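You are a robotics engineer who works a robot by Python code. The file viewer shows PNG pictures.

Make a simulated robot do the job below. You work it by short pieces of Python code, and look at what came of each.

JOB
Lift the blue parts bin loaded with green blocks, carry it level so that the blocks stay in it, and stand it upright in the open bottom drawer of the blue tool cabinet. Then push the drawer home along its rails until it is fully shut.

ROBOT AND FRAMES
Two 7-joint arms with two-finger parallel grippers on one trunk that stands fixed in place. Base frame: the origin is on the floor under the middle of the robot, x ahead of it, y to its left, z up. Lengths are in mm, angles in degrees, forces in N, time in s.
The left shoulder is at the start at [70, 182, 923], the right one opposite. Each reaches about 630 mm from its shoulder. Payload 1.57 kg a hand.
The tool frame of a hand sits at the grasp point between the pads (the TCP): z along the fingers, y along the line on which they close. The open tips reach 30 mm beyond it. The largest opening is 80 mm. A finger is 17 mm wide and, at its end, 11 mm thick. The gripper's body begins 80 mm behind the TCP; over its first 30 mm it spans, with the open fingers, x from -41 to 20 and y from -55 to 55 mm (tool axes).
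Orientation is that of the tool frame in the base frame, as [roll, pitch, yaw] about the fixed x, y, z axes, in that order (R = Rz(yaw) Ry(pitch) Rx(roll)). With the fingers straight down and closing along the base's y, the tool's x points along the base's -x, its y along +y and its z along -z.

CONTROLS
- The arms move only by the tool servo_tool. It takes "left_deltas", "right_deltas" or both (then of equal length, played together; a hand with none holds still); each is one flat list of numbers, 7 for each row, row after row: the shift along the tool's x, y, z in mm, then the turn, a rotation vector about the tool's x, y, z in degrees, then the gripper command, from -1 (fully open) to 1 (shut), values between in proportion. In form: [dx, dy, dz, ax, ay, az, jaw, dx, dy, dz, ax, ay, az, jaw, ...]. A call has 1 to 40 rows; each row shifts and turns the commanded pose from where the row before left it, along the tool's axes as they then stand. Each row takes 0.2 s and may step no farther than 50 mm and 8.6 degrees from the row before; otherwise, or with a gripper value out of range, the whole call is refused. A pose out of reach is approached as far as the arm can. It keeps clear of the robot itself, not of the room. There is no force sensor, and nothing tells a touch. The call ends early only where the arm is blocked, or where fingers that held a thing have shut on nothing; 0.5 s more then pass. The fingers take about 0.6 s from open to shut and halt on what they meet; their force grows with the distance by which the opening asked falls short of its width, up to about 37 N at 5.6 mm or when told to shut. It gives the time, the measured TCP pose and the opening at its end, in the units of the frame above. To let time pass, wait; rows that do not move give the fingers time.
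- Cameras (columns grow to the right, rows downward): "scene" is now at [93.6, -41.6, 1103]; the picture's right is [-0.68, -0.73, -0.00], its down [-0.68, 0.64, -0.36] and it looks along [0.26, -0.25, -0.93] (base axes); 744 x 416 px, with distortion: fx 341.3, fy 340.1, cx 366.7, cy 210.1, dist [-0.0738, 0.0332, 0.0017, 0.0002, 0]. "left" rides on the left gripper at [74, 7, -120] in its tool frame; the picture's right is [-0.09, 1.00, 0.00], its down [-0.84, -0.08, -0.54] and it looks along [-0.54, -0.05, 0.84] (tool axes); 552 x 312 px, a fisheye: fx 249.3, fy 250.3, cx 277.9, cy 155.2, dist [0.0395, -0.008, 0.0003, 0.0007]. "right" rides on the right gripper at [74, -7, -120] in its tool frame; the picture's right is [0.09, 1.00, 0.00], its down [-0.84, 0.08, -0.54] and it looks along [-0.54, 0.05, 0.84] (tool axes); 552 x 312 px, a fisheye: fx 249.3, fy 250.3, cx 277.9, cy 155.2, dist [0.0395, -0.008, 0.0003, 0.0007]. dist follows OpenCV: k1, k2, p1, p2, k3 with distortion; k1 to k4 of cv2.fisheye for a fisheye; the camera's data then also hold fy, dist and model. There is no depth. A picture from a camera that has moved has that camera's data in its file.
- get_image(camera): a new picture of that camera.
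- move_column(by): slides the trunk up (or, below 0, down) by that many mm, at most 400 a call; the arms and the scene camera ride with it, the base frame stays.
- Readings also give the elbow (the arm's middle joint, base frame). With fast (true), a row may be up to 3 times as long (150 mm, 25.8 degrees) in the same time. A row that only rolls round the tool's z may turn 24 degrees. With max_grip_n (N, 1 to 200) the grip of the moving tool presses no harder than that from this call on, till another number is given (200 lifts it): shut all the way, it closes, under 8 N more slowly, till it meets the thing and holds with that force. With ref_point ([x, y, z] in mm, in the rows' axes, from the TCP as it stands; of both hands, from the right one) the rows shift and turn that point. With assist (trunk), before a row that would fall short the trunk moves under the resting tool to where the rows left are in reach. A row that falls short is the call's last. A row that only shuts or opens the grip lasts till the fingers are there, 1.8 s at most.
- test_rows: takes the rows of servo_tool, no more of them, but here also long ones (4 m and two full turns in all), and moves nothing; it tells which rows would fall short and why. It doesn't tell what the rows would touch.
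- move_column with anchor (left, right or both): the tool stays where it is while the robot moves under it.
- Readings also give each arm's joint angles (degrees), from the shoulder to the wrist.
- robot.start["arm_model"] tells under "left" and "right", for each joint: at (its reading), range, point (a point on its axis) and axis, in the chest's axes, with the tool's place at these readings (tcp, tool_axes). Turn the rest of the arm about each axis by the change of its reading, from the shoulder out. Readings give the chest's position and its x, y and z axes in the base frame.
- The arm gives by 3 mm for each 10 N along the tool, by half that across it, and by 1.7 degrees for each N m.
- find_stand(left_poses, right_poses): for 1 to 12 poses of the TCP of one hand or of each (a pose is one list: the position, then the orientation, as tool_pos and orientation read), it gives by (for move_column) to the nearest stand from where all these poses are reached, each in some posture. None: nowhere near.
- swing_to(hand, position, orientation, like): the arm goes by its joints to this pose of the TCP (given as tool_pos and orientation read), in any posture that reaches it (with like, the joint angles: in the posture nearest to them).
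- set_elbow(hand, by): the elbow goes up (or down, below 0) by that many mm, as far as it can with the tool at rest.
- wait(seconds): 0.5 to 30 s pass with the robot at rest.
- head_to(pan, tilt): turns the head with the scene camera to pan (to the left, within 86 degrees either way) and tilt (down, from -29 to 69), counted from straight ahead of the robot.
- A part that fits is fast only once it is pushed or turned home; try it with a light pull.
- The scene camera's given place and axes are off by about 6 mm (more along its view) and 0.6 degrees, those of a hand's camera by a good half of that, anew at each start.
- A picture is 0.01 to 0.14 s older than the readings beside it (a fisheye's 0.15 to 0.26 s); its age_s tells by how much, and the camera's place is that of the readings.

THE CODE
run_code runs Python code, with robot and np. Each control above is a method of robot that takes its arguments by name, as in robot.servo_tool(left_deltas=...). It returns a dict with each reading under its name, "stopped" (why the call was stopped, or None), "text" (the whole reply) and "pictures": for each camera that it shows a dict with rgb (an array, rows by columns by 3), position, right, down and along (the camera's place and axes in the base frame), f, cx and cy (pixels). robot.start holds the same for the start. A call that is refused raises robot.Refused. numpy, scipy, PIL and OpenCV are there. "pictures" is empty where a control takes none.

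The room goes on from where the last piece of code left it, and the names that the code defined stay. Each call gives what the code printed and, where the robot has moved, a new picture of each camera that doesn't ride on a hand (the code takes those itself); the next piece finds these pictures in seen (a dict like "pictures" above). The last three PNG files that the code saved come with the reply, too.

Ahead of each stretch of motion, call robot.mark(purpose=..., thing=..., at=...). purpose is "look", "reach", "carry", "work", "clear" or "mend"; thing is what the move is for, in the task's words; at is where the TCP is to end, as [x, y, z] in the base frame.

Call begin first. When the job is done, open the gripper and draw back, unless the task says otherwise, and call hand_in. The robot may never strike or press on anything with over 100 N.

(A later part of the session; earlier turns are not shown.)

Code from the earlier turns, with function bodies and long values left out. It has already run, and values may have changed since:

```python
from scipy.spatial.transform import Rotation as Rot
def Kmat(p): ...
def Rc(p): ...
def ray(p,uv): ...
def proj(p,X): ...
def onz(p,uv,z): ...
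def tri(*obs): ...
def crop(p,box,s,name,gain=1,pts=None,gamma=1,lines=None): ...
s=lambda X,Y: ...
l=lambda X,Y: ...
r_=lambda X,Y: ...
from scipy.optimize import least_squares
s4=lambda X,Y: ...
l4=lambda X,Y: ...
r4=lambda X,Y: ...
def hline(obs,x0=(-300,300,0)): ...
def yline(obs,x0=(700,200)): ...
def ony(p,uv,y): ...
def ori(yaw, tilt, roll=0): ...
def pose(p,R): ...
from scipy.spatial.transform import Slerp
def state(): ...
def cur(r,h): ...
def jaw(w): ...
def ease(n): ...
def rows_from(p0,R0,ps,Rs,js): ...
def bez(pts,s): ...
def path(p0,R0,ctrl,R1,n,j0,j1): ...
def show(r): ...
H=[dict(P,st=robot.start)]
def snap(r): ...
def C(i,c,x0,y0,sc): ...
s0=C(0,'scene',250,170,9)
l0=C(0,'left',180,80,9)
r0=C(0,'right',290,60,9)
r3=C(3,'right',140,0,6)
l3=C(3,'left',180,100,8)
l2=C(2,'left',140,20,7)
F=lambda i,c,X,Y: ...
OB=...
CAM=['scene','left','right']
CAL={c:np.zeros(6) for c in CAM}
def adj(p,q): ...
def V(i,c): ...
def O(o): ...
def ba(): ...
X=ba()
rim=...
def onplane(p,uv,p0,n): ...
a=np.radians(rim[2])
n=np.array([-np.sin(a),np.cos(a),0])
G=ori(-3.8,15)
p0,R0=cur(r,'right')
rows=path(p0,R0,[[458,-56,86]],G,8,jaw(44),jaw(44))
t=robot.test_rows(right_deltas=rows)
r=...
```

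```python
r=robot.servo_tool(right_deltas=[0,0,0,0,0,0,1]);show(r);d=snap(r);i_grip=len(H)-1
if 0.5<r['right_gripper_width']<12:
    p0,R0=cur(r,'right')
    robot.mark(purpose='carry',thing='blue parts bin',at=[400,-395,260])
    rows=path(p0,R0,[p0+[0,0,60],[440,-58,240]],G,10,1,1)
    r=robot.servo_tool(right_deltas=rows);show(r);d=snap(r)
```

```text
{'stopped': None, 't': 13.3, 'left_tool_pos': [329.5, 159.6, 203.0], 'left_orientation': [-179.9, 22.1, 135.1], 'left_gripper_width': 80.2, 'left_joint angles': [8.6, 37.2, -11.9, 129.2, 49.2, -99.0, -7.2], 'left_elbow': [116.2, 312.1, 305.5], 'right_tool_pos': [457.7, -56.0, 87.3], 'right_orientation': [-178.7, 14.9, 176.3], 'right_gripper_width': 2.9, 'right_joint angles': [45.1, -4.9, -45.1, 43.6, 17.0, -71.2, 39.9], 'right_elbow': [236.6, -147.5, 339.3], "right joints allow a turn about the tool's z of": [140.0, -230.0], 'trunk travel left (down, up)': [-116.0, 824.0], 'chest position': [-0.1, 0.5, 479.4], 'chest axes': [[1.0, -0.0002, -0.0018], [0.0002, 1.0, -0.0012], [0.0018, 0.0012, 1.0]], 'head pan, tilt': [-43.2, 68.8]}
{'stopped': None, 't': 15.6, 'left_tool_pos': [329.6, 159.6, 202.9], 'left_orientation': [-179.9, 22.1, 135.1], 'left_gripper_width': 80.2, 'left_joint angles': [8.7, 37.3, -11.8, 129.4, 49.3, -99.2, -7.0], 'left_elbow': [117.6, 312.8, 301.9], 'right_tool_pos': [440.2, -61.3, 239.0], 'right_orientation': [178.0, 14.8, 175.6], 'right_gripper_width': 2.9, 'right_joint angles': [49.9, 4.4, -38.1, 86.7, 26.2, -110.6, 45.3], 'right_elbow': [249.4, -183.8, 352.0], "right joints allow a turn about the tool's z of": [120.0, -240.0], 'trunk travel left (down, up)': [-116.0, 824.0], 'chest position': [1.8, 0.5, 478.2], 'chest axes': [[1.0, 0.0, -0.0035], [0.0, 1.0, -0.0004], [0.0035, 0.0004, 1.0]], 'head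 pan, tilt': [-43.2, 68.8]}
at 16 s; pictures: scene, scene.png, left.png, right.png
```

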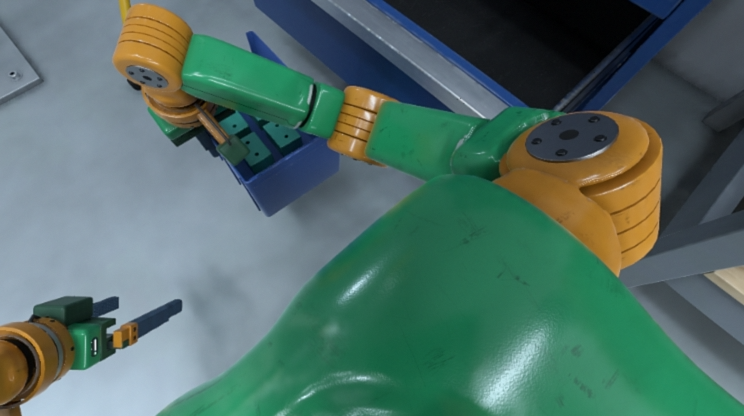

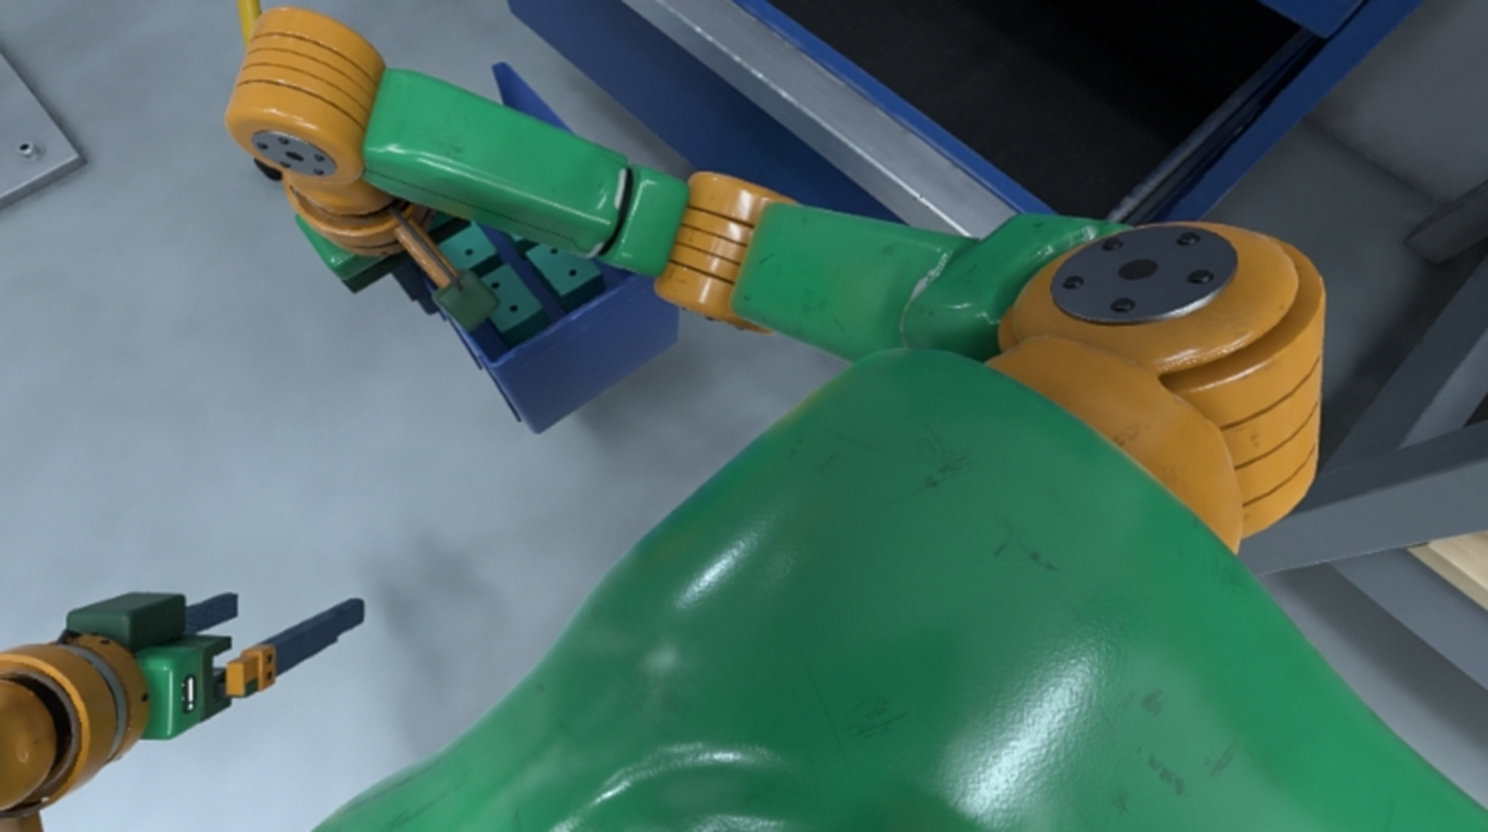

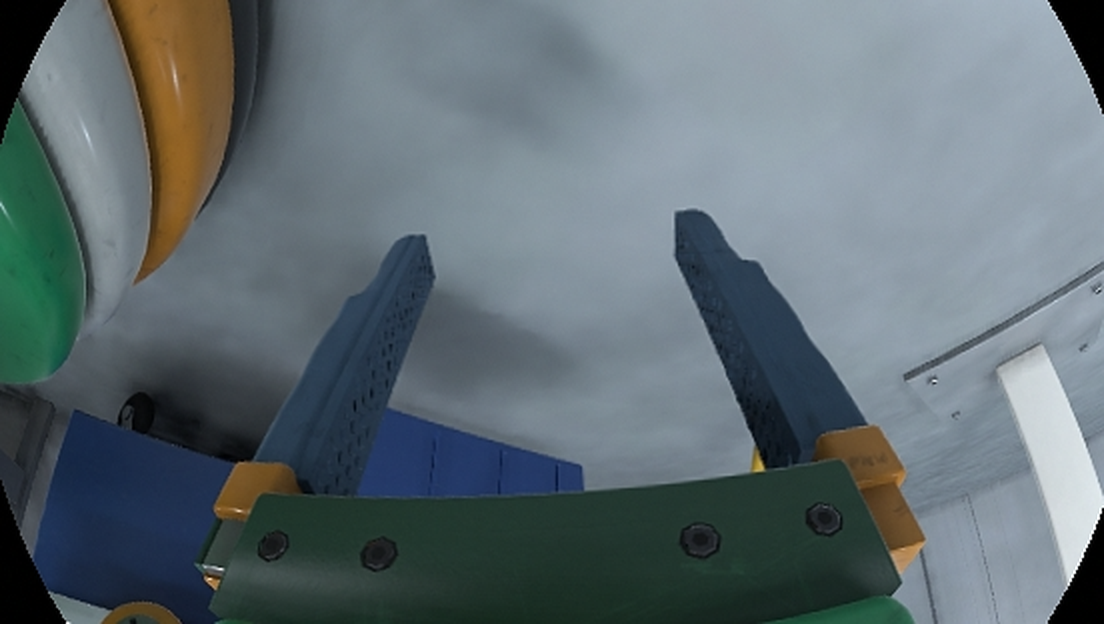

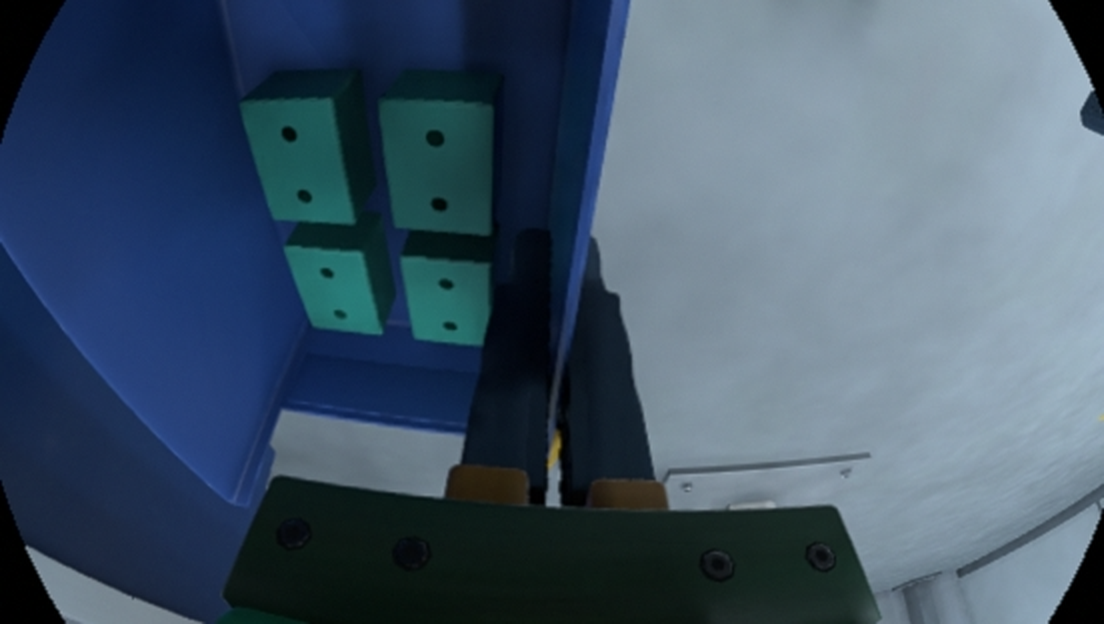

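```python
def binpose(obs,X=X):
    c0=np.array([458,-56,86.])
    def f(q):
        R=Rot.from_rotvec(q[3:],degrees=True);out=[]
        for n,o in obs:
            out+=list(proj(O(o)[0],R.apply(X[n]-c0)+q[:3])[0]-o[2])
        return out
    i=obs[0][1][0];s=least_squares(f,np.r_[H[i]['st']['right_tool_pos'],0,0,0]);return s.x.round(1),np.abs(s.fun).max().round(1)
print(binpose([('h1',F(4,'r',282,142)),('h2',F(4,'r',299,203)),('h3',F(4,'r',322,279)),('h4',F(4,'r',336,320)),('h5',F(4,'r',428,143)),('h6',F(4,'r',433,208)),('frt',F(4,'r',240,513))]))
print(binpose([('h1',F(6,'r',289,134)),('h2',F(6,'r',304,196)),('h3',F(6,'r',327,272)),('h4',F(6,'r',340,314)),('h5',F(6,'r',435,138)),('h6',F(6,'r',439,204)),('h7',F(6,'r',446,284)),('h8',F(6,'r',450,326)),('frt',F(6,'r',240,505)),('frt',F(6,'s',499,63)),('nlb',F(6,'s',536,434)),('h5',F(6,'s',507,308)),('h1',F(6,'s',572,272))]))
r=robot.move_column(by=210);show(r);d=snap(r)
```

```text
(array([ 4.588e+02, -5.440e+01,  8.530e+01, -6.000e-01,  3.000e-01,
        0.000e+00]), np.float64(0.3))
(array([ 4.380e+02, -5.970e+01,  2.417e+02,  3.700e+00,  7.000e-01,
       -4.000e-01]), np.float64(1.7))
{'stopped': None, 't': 18.8, 'left_tool_pos': [328.6, 160.2, 411.3], 'left_orientation': [-179.9, 22.0, 135.2], 'left_gripper_width': 80.2, 'left_joint angles': [8.5, 37.3, -11.9, 129.6, 49.3, -99.1, -6.9], 'left_elbow': [119.1, 311.0, 516.8], 'right_tool_pos': [439.9, -61.0, 448.2], 'right_orientation': [178.3, 15.1, 175.7], 'right_gripper_width': 2.9, 'right_joint angles': [49.8, 4.5, -38.4, 86.9, 25.9, -110.5, 45.5], 'right_elbow': [246.6, -187.2, 560.4], 'trunk travel left (down, up)': [-326.0, 614.0], 'chest position': [2.5, 0.6, 687.7], 'chest axes': [[1.0, 0.0, -0.0036], [0.0, 1.0, -0.0004], [0.0036, 0.0004, 1.0]], 'head pan,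 tilt': [-43.2, 68.8]}
at 19 s; pictures: scene, scene.png, left.png, right.png
```

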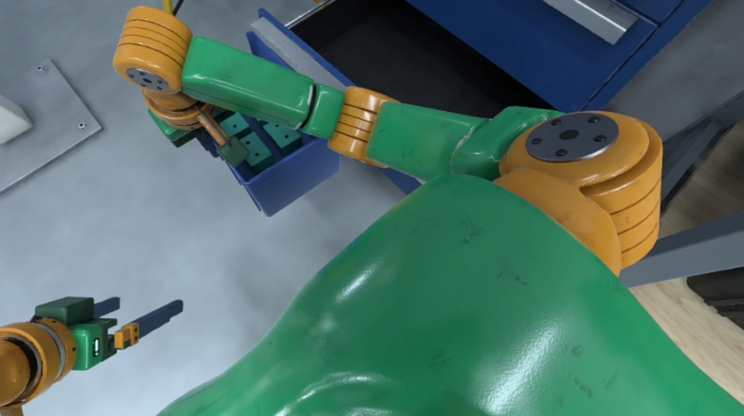

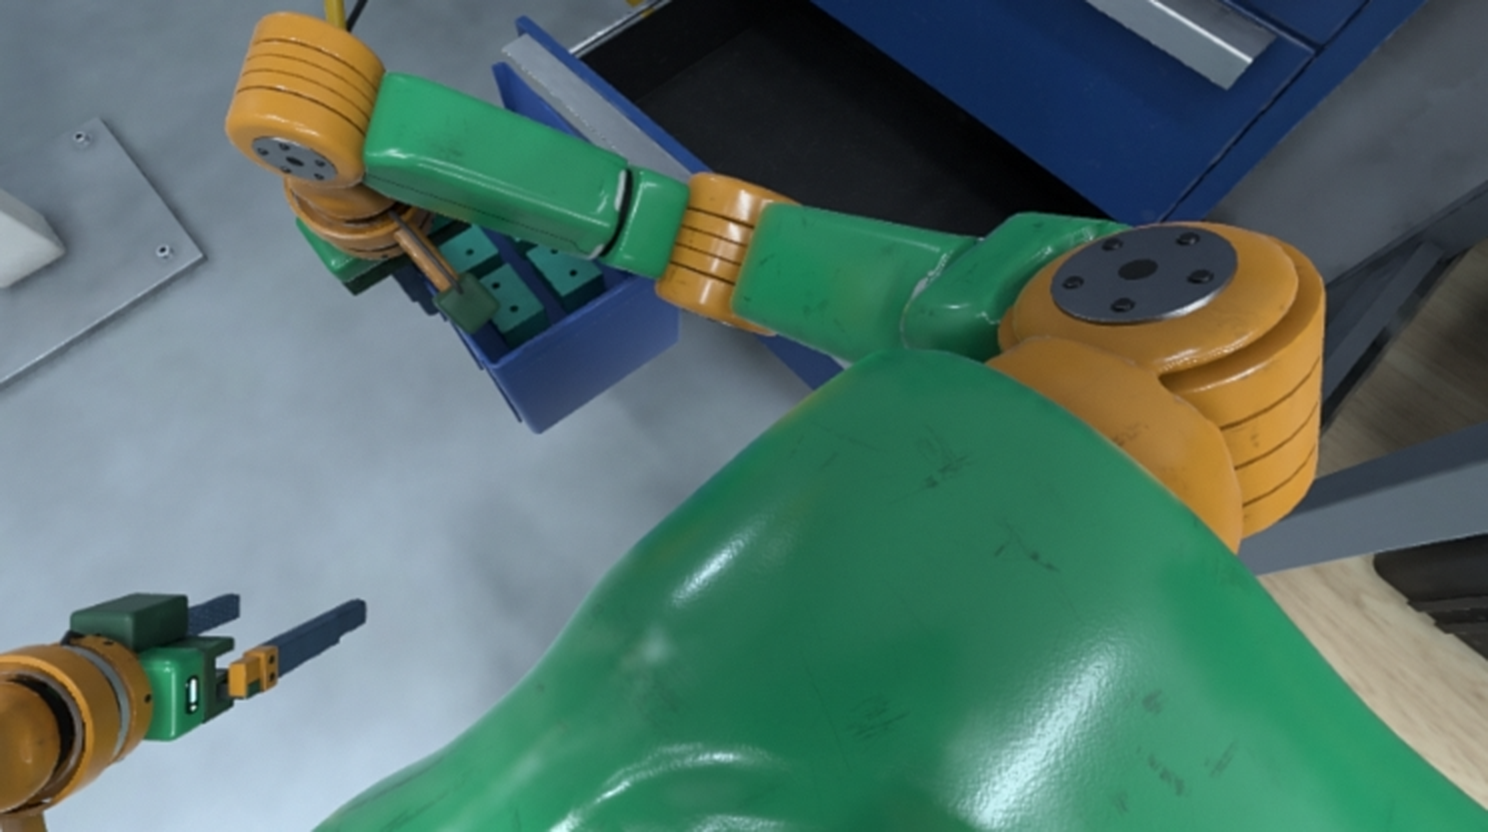

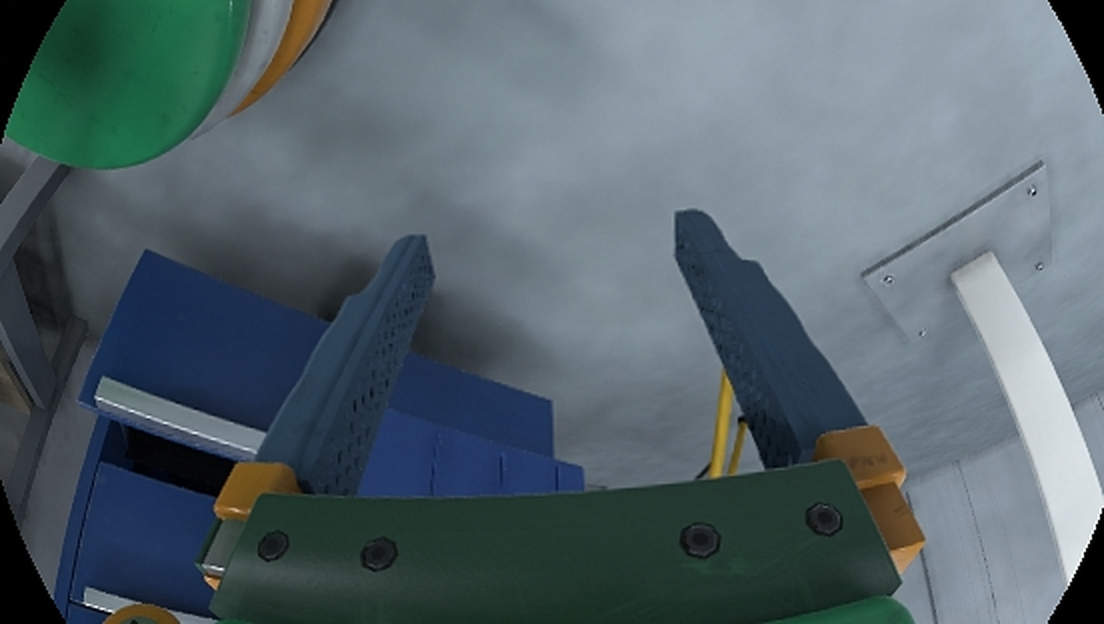

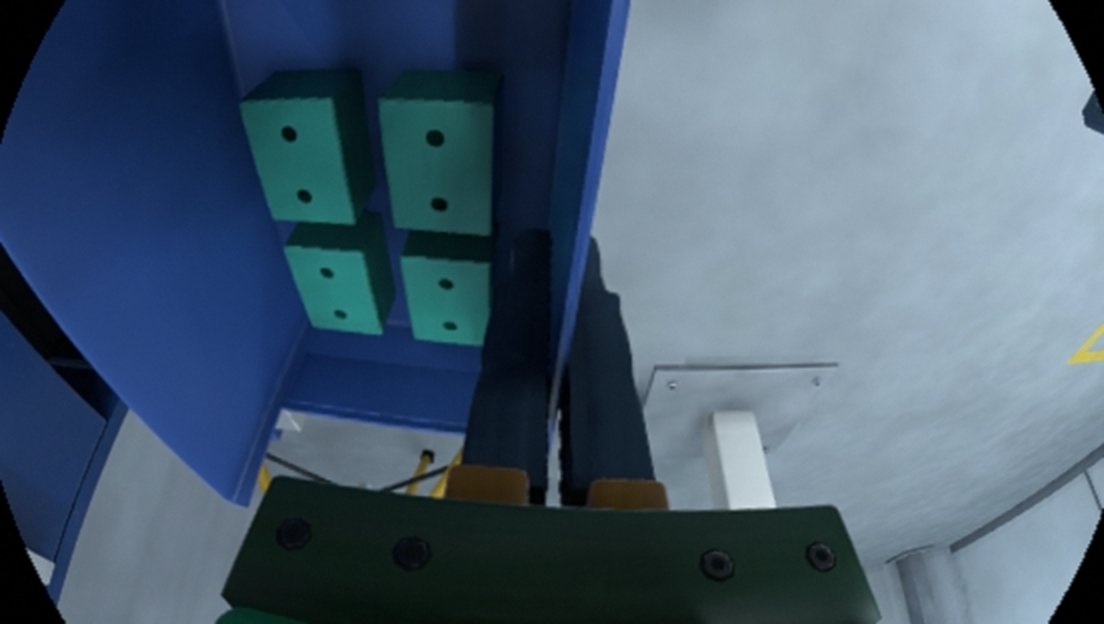

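```python
crop(H[7]['scene'],(240,0,440,110),6,'a.png',1.6,gamma=.55)
crop(H[1]['right'],(0,0,200,220),5,'b.png',1.6,gamma=.55)
crop(H[4]['scene'],(480,0,720,130),5,'c.png',1.6,gamma=.55)
```

```text
at 19 s; pictures: a.png, b.png, c.png
```

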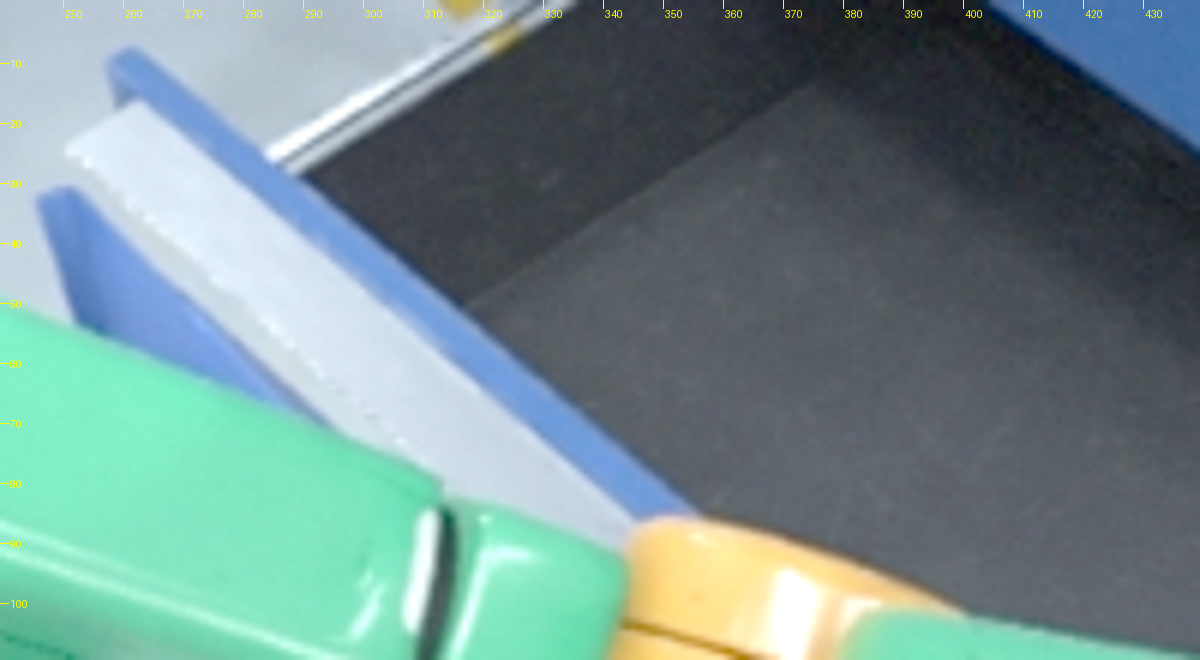

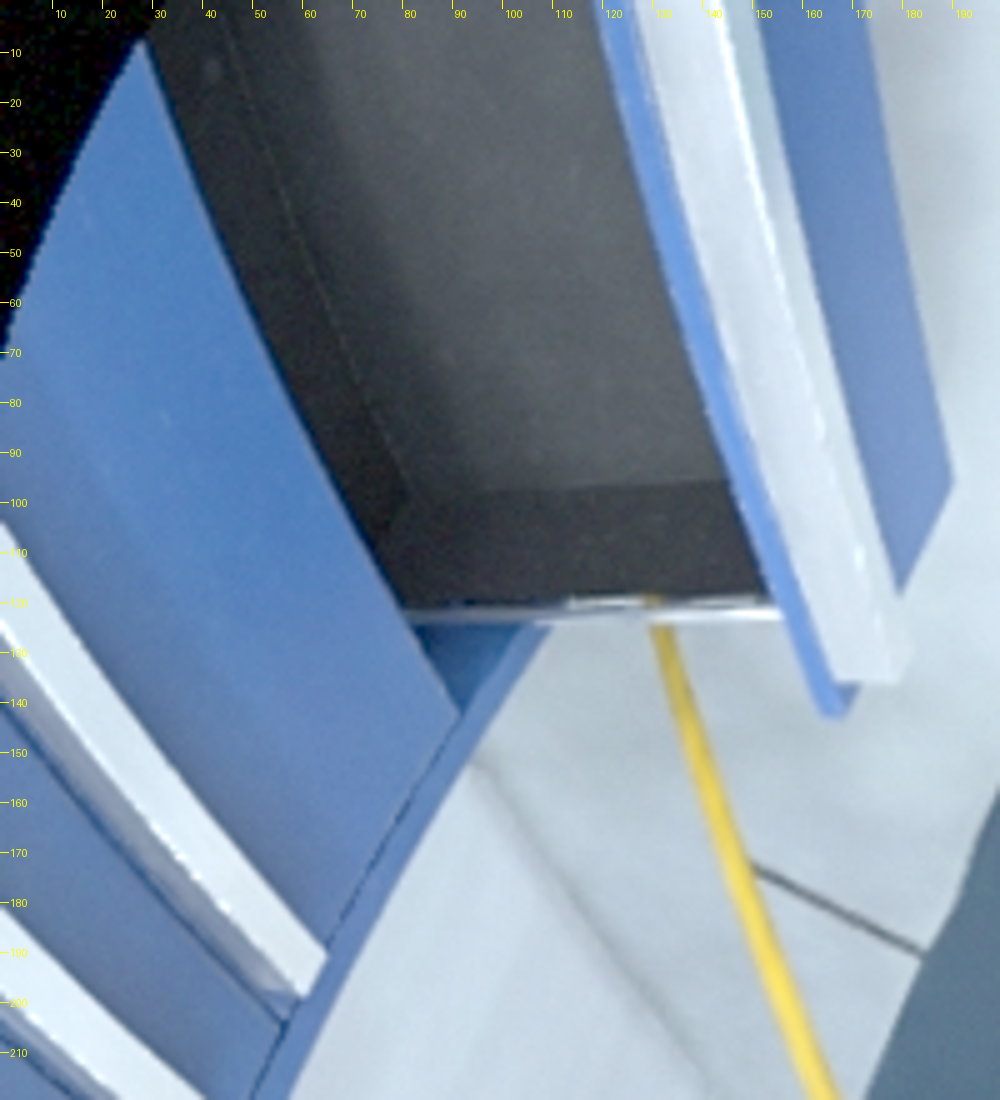

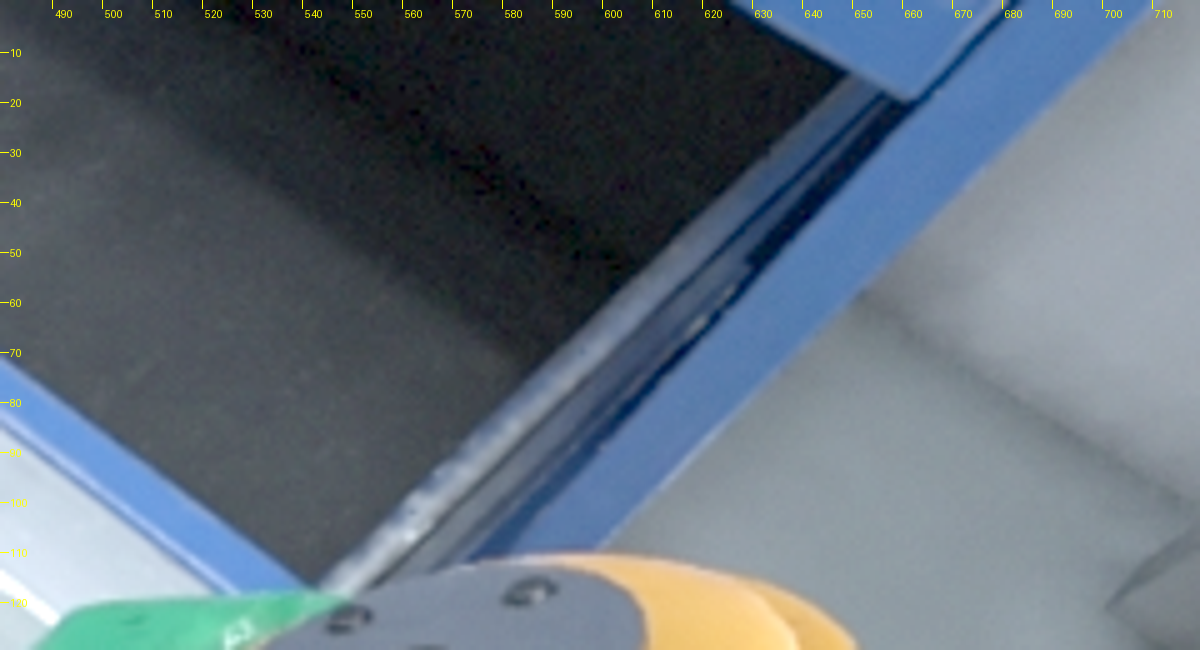

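```python
s7=C(7,'scene',240,0,6);r1=C(1,'right',0,0,5);s4_=C(4,'scene',480,0,5)
S0=C(0,'scene',260,0,4);L0=C(0,'left',0,0,4);R0_=C(0,'right',0,0,4)
OO=lambda l:[O(o) for o in l]
print('front top inner',hline(OO([S0(101,335),S0(585,778),L0(171,163),L0(185,235),L0(505,920),R0_(1062,10),R0_(1042,300),R0_(1020,600),R0_(1005,960),s7(140,50),s7(700,515),r1(595,10),r1(772,598),s4_(5,358),s4_(315,588)])))
print('2nd drawer bottom',hline(OO([S0(352,162),S0(560,328),S0(970,672),L0(0,542),L0(335,1040),R0_(388,10),R0_(405,200),R0_(538,795),s7(992,3),s7(1197,153),r1(143,42),r1(402,608),r1(460,712),s4_(735,3),s4_(905,100)])))
print('floor far',yline(OO([S0(243,443),S0(450,295),R0_(750,823),R0_(1003,845),L0(378,933),s7(470,303),s7(812,82),r1(490,491),r1(722,479)])))
print('floor back',hline(OO([L0(50,315),L0(165,600),L0(285,803),L0(370,928),r1(228,30),r1(300,235),r1(410,488),s4_(235,0),s4_(625,265)]),(-620,170,0)))
print('floor corner',tri(*OO([L0(376,934),r1(413,494)])))
print('wall top inner',yline(OO([S0(168,386),S0(415,212),R0_(735,940),R0_(1003,970),s7(300,176),s7(575,5),r1(570,597),r1(765,595)])))
print('2nd near bottom corner',tri(*OO([s4_(908,101),F(1,'l',148,321),F(7,'l',100,462)])))
print('2nd far bottom corner',tri(*OO([S0(352,162),r1(461,713),F(1,'l',471,428),F(7,'r',105,419)])))
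print('2nd handle near bottom',tri(*OO([F(7,'s',1228,89),F(1,'l',125,421),F(7,'l',86,588)])))
print('2nd handle lower edge',hline(OO([F(7,'s',1228,89),F(7,'s',1085,2),F(1,'l',125,421),r1(328,955),r1(3,522),R0_(40,195),R0_(388,1045)]),(-530,520,0)))
print('handle top outer',hline(OO([L0(268,190),L0(388,533),L0(543,845),s7(75,152),s7(373,413),r1(722,30),r1(860,555),F(4,'s',656,1),F(4,'s',978,247)])))
print('handle low outer',hline(OO([L0(311,176),L0(562,803),r1(757,5),r1(900,595),F(1,'l',183,204),F(7,'l',103,376),F(4,'s',622,1),F(4,'s',964,265)])))
print('handle near corner',tri(*OO([L0(311,176),F(1,'l',183,204),F(7,'l',103,376)])))
print('front near top outer',tri(*OO([L0(191,153),F(1,'l',158,226),F(7,'l',78,399)])))
```

```text
front top inner (np.float64(-335.2), np.float64(350.0), np.float64(-0.05), array([-1.6,  0.5, -2.2,  0.2,  2.2,  0.2, -0.6,  0.7,  0.6, -0.4,  0.2,
       -1. ,  0.6,  0.3,  0.5]))
2nd drawer bottom (np.float64(-564.5), np.float64(358.5), np.float64(-0.23), array([ 0.3, -0.1, -4.1,  0.4, -0.6,  1.9,  1.1,  1.3,  2. ,  0.4, -0.9,
       -2.3, -0.7,  0.6,  0.6]))
floor far (array([726.4, 167.5]), array([-0.2, -1.8,  0. , -1.8,  1.7,  0.1, -0.9,  1.3,  1.7]))
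floor back (np.float64(-724.2), np.float64(173.5), np.float64(0.02), array([-4.5,  0.1, -1.9, -0.7, -2.1, -0.8,  1.1,  6.6,  2.2]))
floor corner (array([ 720.1, -719.6,  176.3]), [2.3, 2.3])
wall top inner (array([739.6, 266.3]), array([ 0.2,  1.2, -0.2,  0.8, -0.4, -0.1, -0.7, -0.7]))
2nd near bottom corner (array([ 114.6, -562. ,  360.3]), [1.1, 0.8, 0.8])
2nd far bottom corner (array([ 741.1, -567.1,  357.3]), [1.6, 2.6, 1.2, 1.9])
2nd handle near bottom (array([ 139. , -532.6,  533.7]), [1.3, 1.8, 1.1])
2nd handle lower edge (np.float64(-532.9), np.float64(532.1), np.float64(0.12), array([ 1. , -0.3,  0.2,  0.7, -1.2, -0.7,  0.3]))
handle top outer (np.float64(-286.9), np.float64(347.8), np.float64(-0.1), array([ 0.2,  0.2,  0.5,  0.9,  0.8, -0.4, -1.5, -0.6, -0.1]))
handle low outer (np.float64(-283.5), np.float64(328.1), np.float64(0.26), array([-1.7, -1.2, -1.4,  0.4,  1.4, -0.5,  1.4,  1.5]))
handle near corner (array([ 140.5, -283.4,  328.7]), [1.1, 1.7, 0.7])
front near top outer (array([ 115.9, -320.1,  349.1]), [0.5, 1.7, 1.2])
at 19 s; pictures: none, as the robot has not moved
```

```python
def poly_path(pts,rad,n):
    pts=[np.array(p,float) for p in pts];q=[pts[0]]
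    for i in range(1,len(pts)-1):
        a,b,c=pts[i-1:i+2];k=rad[i-1]
        u=(a-b)/np.linalg.norm(a-b);v=(c-b)/np.linalg.norm(c-b)
        q+=[bez([b+u*k,b,b+v*k],s) for s in np.linspace(0,1,20)]
    q=np.array(q+[pts[-1]]);s=np.r_[0,np.cumsum(np.linalg.norm(np.diff(q,axis=0),axis=1))]
    e=ease(n);return np.array([np.interp(e*s[-1],s,q[:,k]) for k in range(3)]).T,e
p0,R0=cur(r,'right')
R1=Rot.from_euler('z',4.2,degrees=True)*Rot.from_rotvec([-3.7,-0.4,0],degrees=True)*R0
ps,e=poly_path([p0,[436,-115,470],[400,-384,470],[400,-394,282]],[25,55],26)
sl=Slerp([0,1],Rot.concatenate([R0,R1]))
rows=rows_from(p0,R0,ps,[sl(min(1,(i+1)/9)) for i in range(26)],[1]*26)
print(ps.round())
t=robot.test_rows(right_deltas=rows+rows_from(ps[-1],R1,[ps[-1]-[0,0,40]],[R1],[1]));print(t['text'])
if 'every row' in t['text']:
    robot.mark(purpose='carry',thing='blue parts bin',at=[400,-394,255])
    r=robot.servo_tool(right_deltas=rows);show(r);d=snap(r)
```

```text
[[ 440.  -63.  449.]
 [ 439.  -68.  451.]
 [ 439.  -76.  454.]
 [ 438.  -87.  459.]
 [ 437. -102.  464.]
 [ 435. -120.  468.]
 [ 433. -141.  470.]
 [ 429. -164.  470.]
 [ 426. -190.  470.]
 [ 422. -217.  470.]
 [ 419. -245.  470.]
 [ 415. -275.  470.]
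 [ 411. -305.  470.]
 [ 407. -334.  470.]
 [ 403. -362.  463.]
 [ 401. -381.  442.]
 [ 400. -387.  415.]
 [ 400. -388.  389.]
 [ 400. -390.  366.]
 [ 400. -391.  345.]
 [ 400. -392.  326.]
 [ 400. -392.  310.]
 [ 400. -393.  298.]
 [ 400. -394.  289.]
 [ 400. -394.  284.]
 [ 400. -394.  282.]]
every row is in reach
{'stopped': None, 't': 24.8, 'left_tool_pos': [329.8, 159.5, 414.1], 'left_orientation': [-180.0, 22.0, 135.1], 'left_gripper_width': 80.2, 'left_joint angles': [8.5, 37.3, -11.8, 129.5, 49.3, -99.0, -7.0], 'left_elbow': [117.5, 313.0, 515.3], 'right_tool_pos': [400.6, -396.9, 283.8], 'right_orientation': [-177.8, 15.7, -178.9], 'right_gripper_width': 2.9, 'right_joint angles': [30.7, 50.5, -39.5, 53.3, 63.6, -53.6, -9.4], 'right_elbow': [160.2, -342.6, 569.9], "right joints allow a turn about the tool's z of": [240.0, -160.0], 'trunk travel left (down, up)': [-326.0, 614.0], 'chest position': [2.7, -1.0, 688.1], 'chest axes': [[1.0, 0.0, -0.003], [0.0, 1.0, 0.002], [0.003, -0.002, 1.0]], 'head pan, tilt': [-43.2, 68.8]}
at 25 s; pictures: scene, scene.png, left.png, right.png
```

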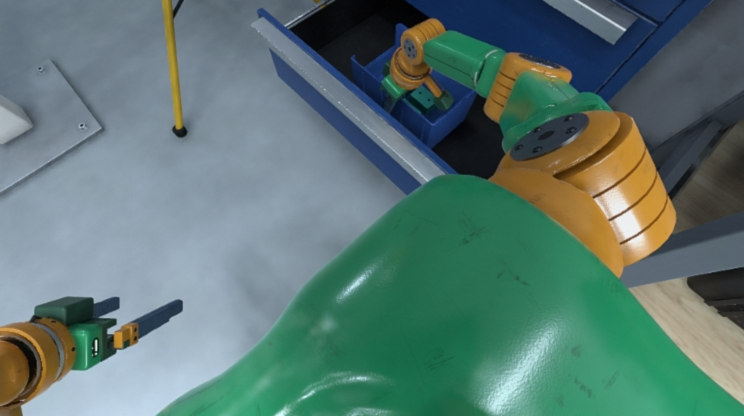

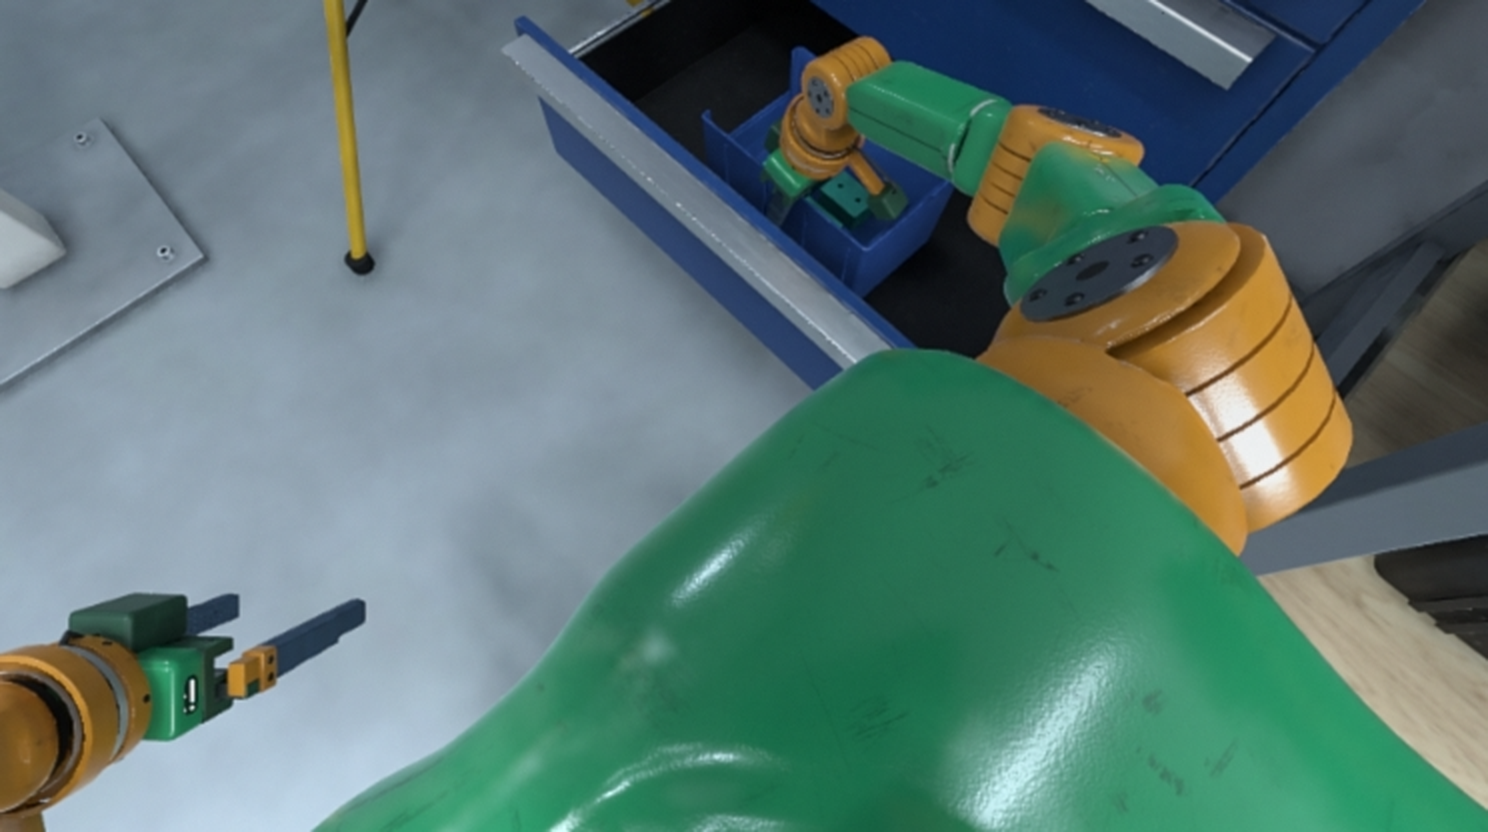

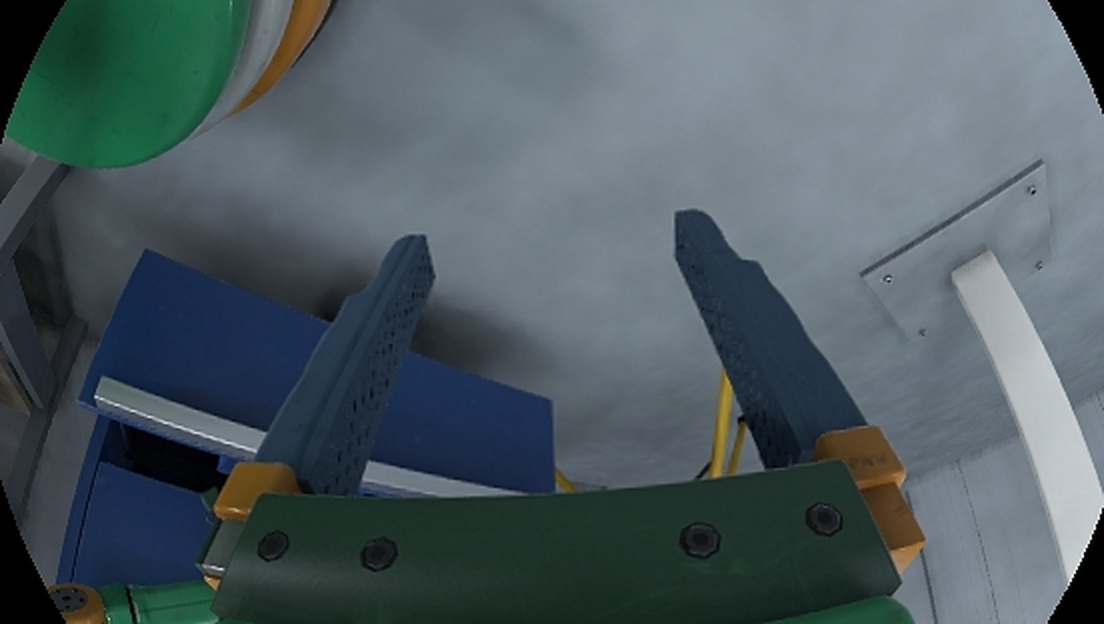

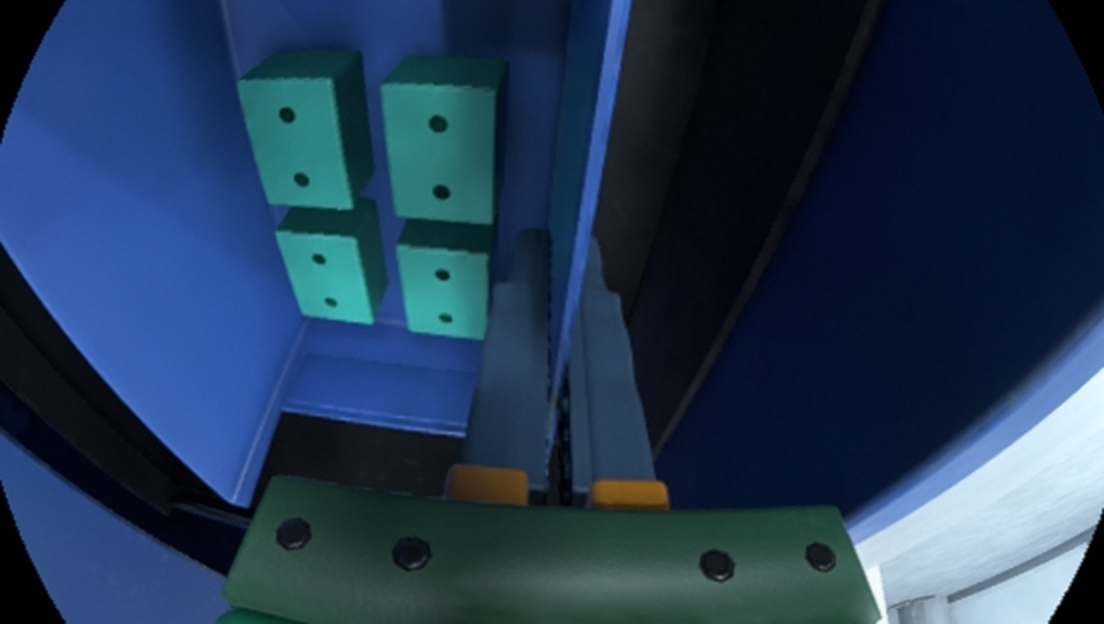

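```python
for q in [(712,10),(680,160),(632,315)]: print(ony(*O(F(8,'r',*q)),-341),onz(*O(F(8,'r',*q)),168).round(1))
for q in [(868,5),(790,190),(660,440)]: print(onz(*O(F(8,'r',*q)),270).round(1))
for q in [(884,5),(803,195),(668,443)]: print(ony(*O(F(8,'r',*q)),-335))
p0,R0=cur(r,'right')
R1=Rot.from_rotvec([0.4,0.2,0],degrees=True)*R0
rows=path(p0,R0,[[p0[0],p0[1],253]],R1,7,1,1)
r=robot.servo_tool(right_deltas=rows);show(r);d=snap(r)
```

```text
[ 345.8 -341.   157. ] [ 343.5 -343.9  168. ]
[ 416.7 -341.   171.6] [ 418.8 -340.   168. ]
[ 532.4 -341.   170.7] [ 535.5 -340.2  168. ]
[ 310.3 -335.4  270. ]
[ 363.6 -335.8  270. ]
[ 509.  -335.1  270. ]
[ 308.3 -335.   275.7]
[ 360.7 -335.   276. ]
[ 497.1 -335.   277.5]
{'stopped': None, 't': 26.5, 'left_tool_pos': [329.8, 159.5, 414.1], 'left_orientation': [-180.0, 22.0, 135.1], 'left_gripper_width': 80.2, 'left_joint angles': [8.5, 37.3, -11.8, 129.5, 49.3, -99.0, -7.0], 'left_elbow': [117.5, 313.0, 515.3], 'right_tool_pos': [399.8, -396.1, 254.1], 'right_orientation': [-178.1, 15.6, -178.9], 'right_gripper_width': 2.9, 'right_joint angles': [33.8, 42.7, -39.2, 37.3, 65.1, -48.4, -19.7], 'right_elbow': [178.9, -320.1, 557.5], "right joints allow a turn about the tool's z of": [200.0, -150.0], 'trunk travel left (down, up)': [-326.0, 614.0], 'chest position': [2.8, -1.0, 688.1], 'chest axes': [[1.0, 0.0, -0.0032], [0.0, 1.0, 0.002], [0.0032, -0.002, 1.0]], 'head pan, tilt': [-43.2, 68.8]}
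at 26 s; pictures: scene, scene.png, left.png, right.png
```

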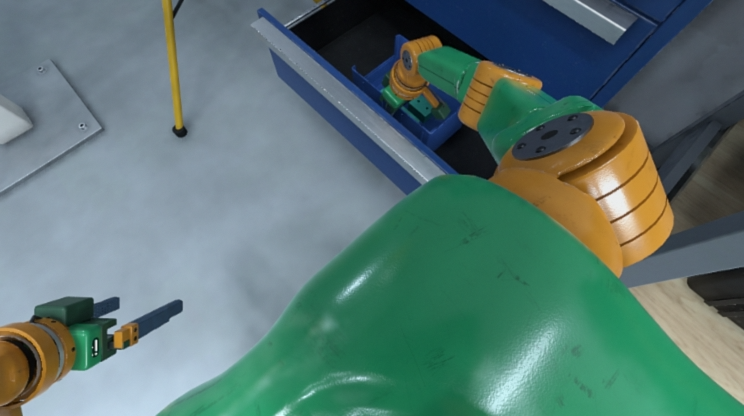

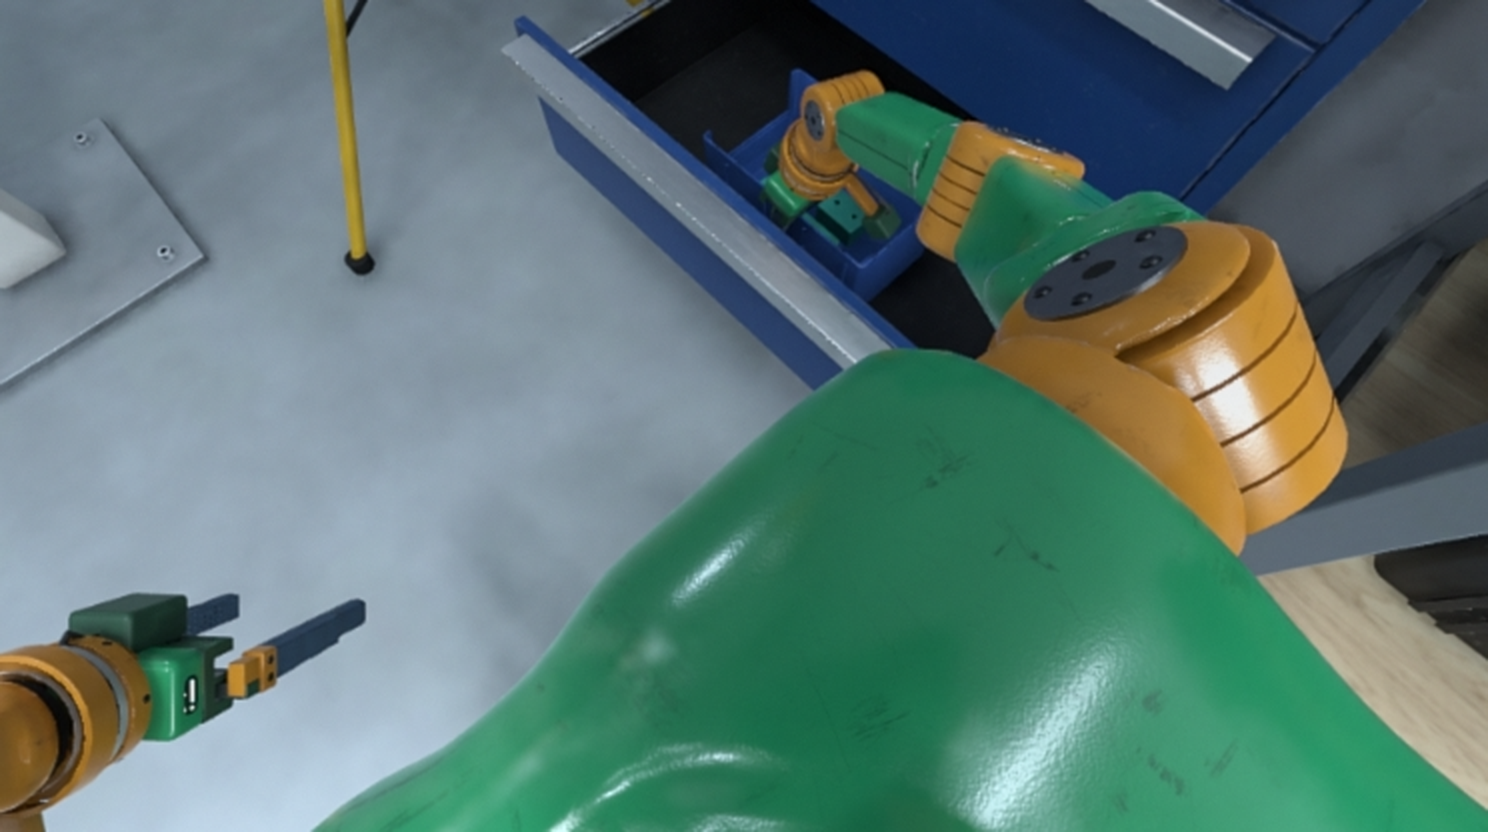

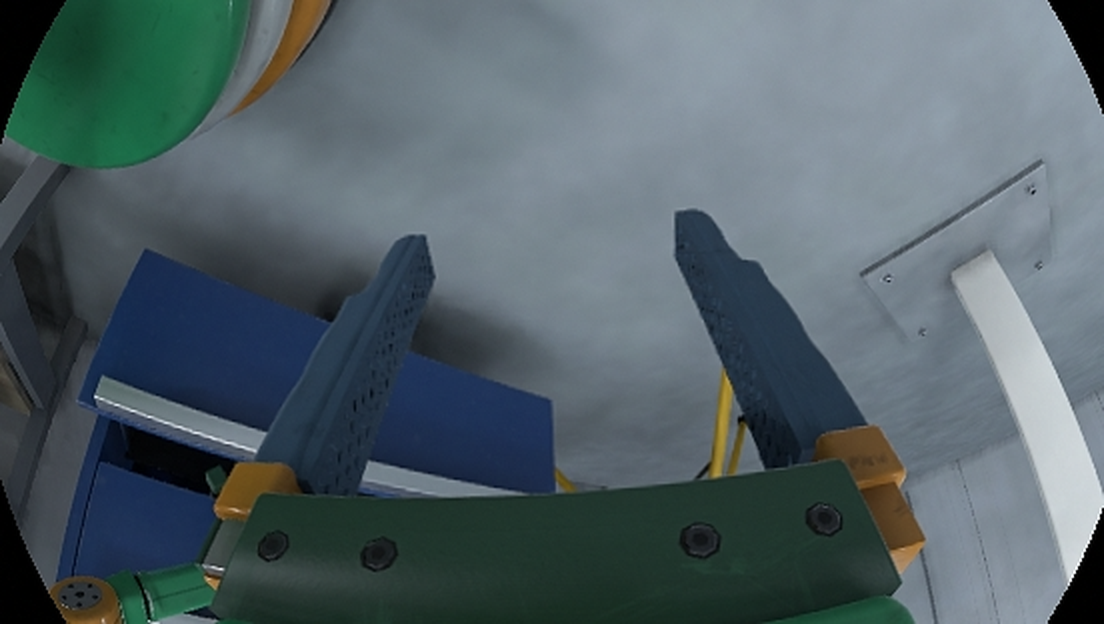

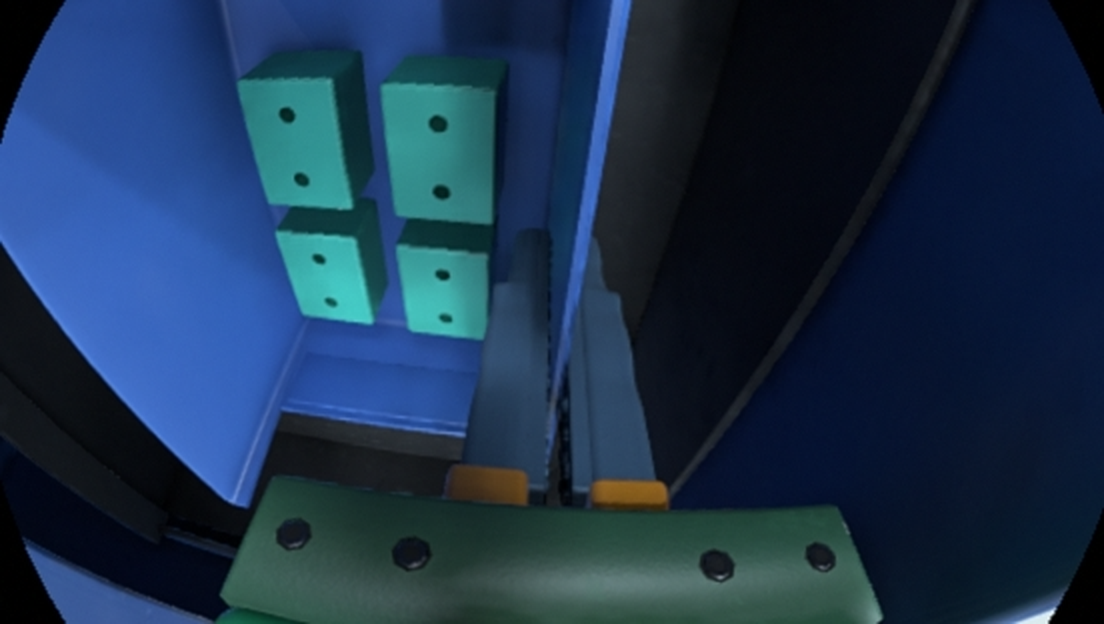

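```python
crop(H[9]['right'],(60,170,260,290),6,'a.png',2,gamma=.55)
crop(H[9]['right'],(280,0,400,200),5,'b.png',2,gamma=.55)
print('floor far',yline(OO([S0(243,443),S0(450,295),R0_(750,823),R0_(1003,845),L0(378,933),s7(470,303),s7(812,82),r1(490,491),r1(722,479),F(9,'r',282,432),F(9,'r',460,457)])))
print('floor front',hline(OO([F(8,'r',*q) for q in [(712,10),(680,160),(632,315)]]+[F(9,'r',*q) for q in [(738,10),(688,180),(636,340)]]),(-340,168,0)))
```

```text
floor far (array([731.2, 161.6]), array([-0.9, -2.5,  1. , -0.9,  3.2,  0.5, -0.5,  0.7,  1.1,  0.8, -2.5]))
floor front (np.float64(-348.4), np.float64(192.6), np.float64(0.67), array([ 1.1, -1.5, -0.1, -0.4,  0.3,  0.6]))
at 26 s; pictures: a.png, b.png
```

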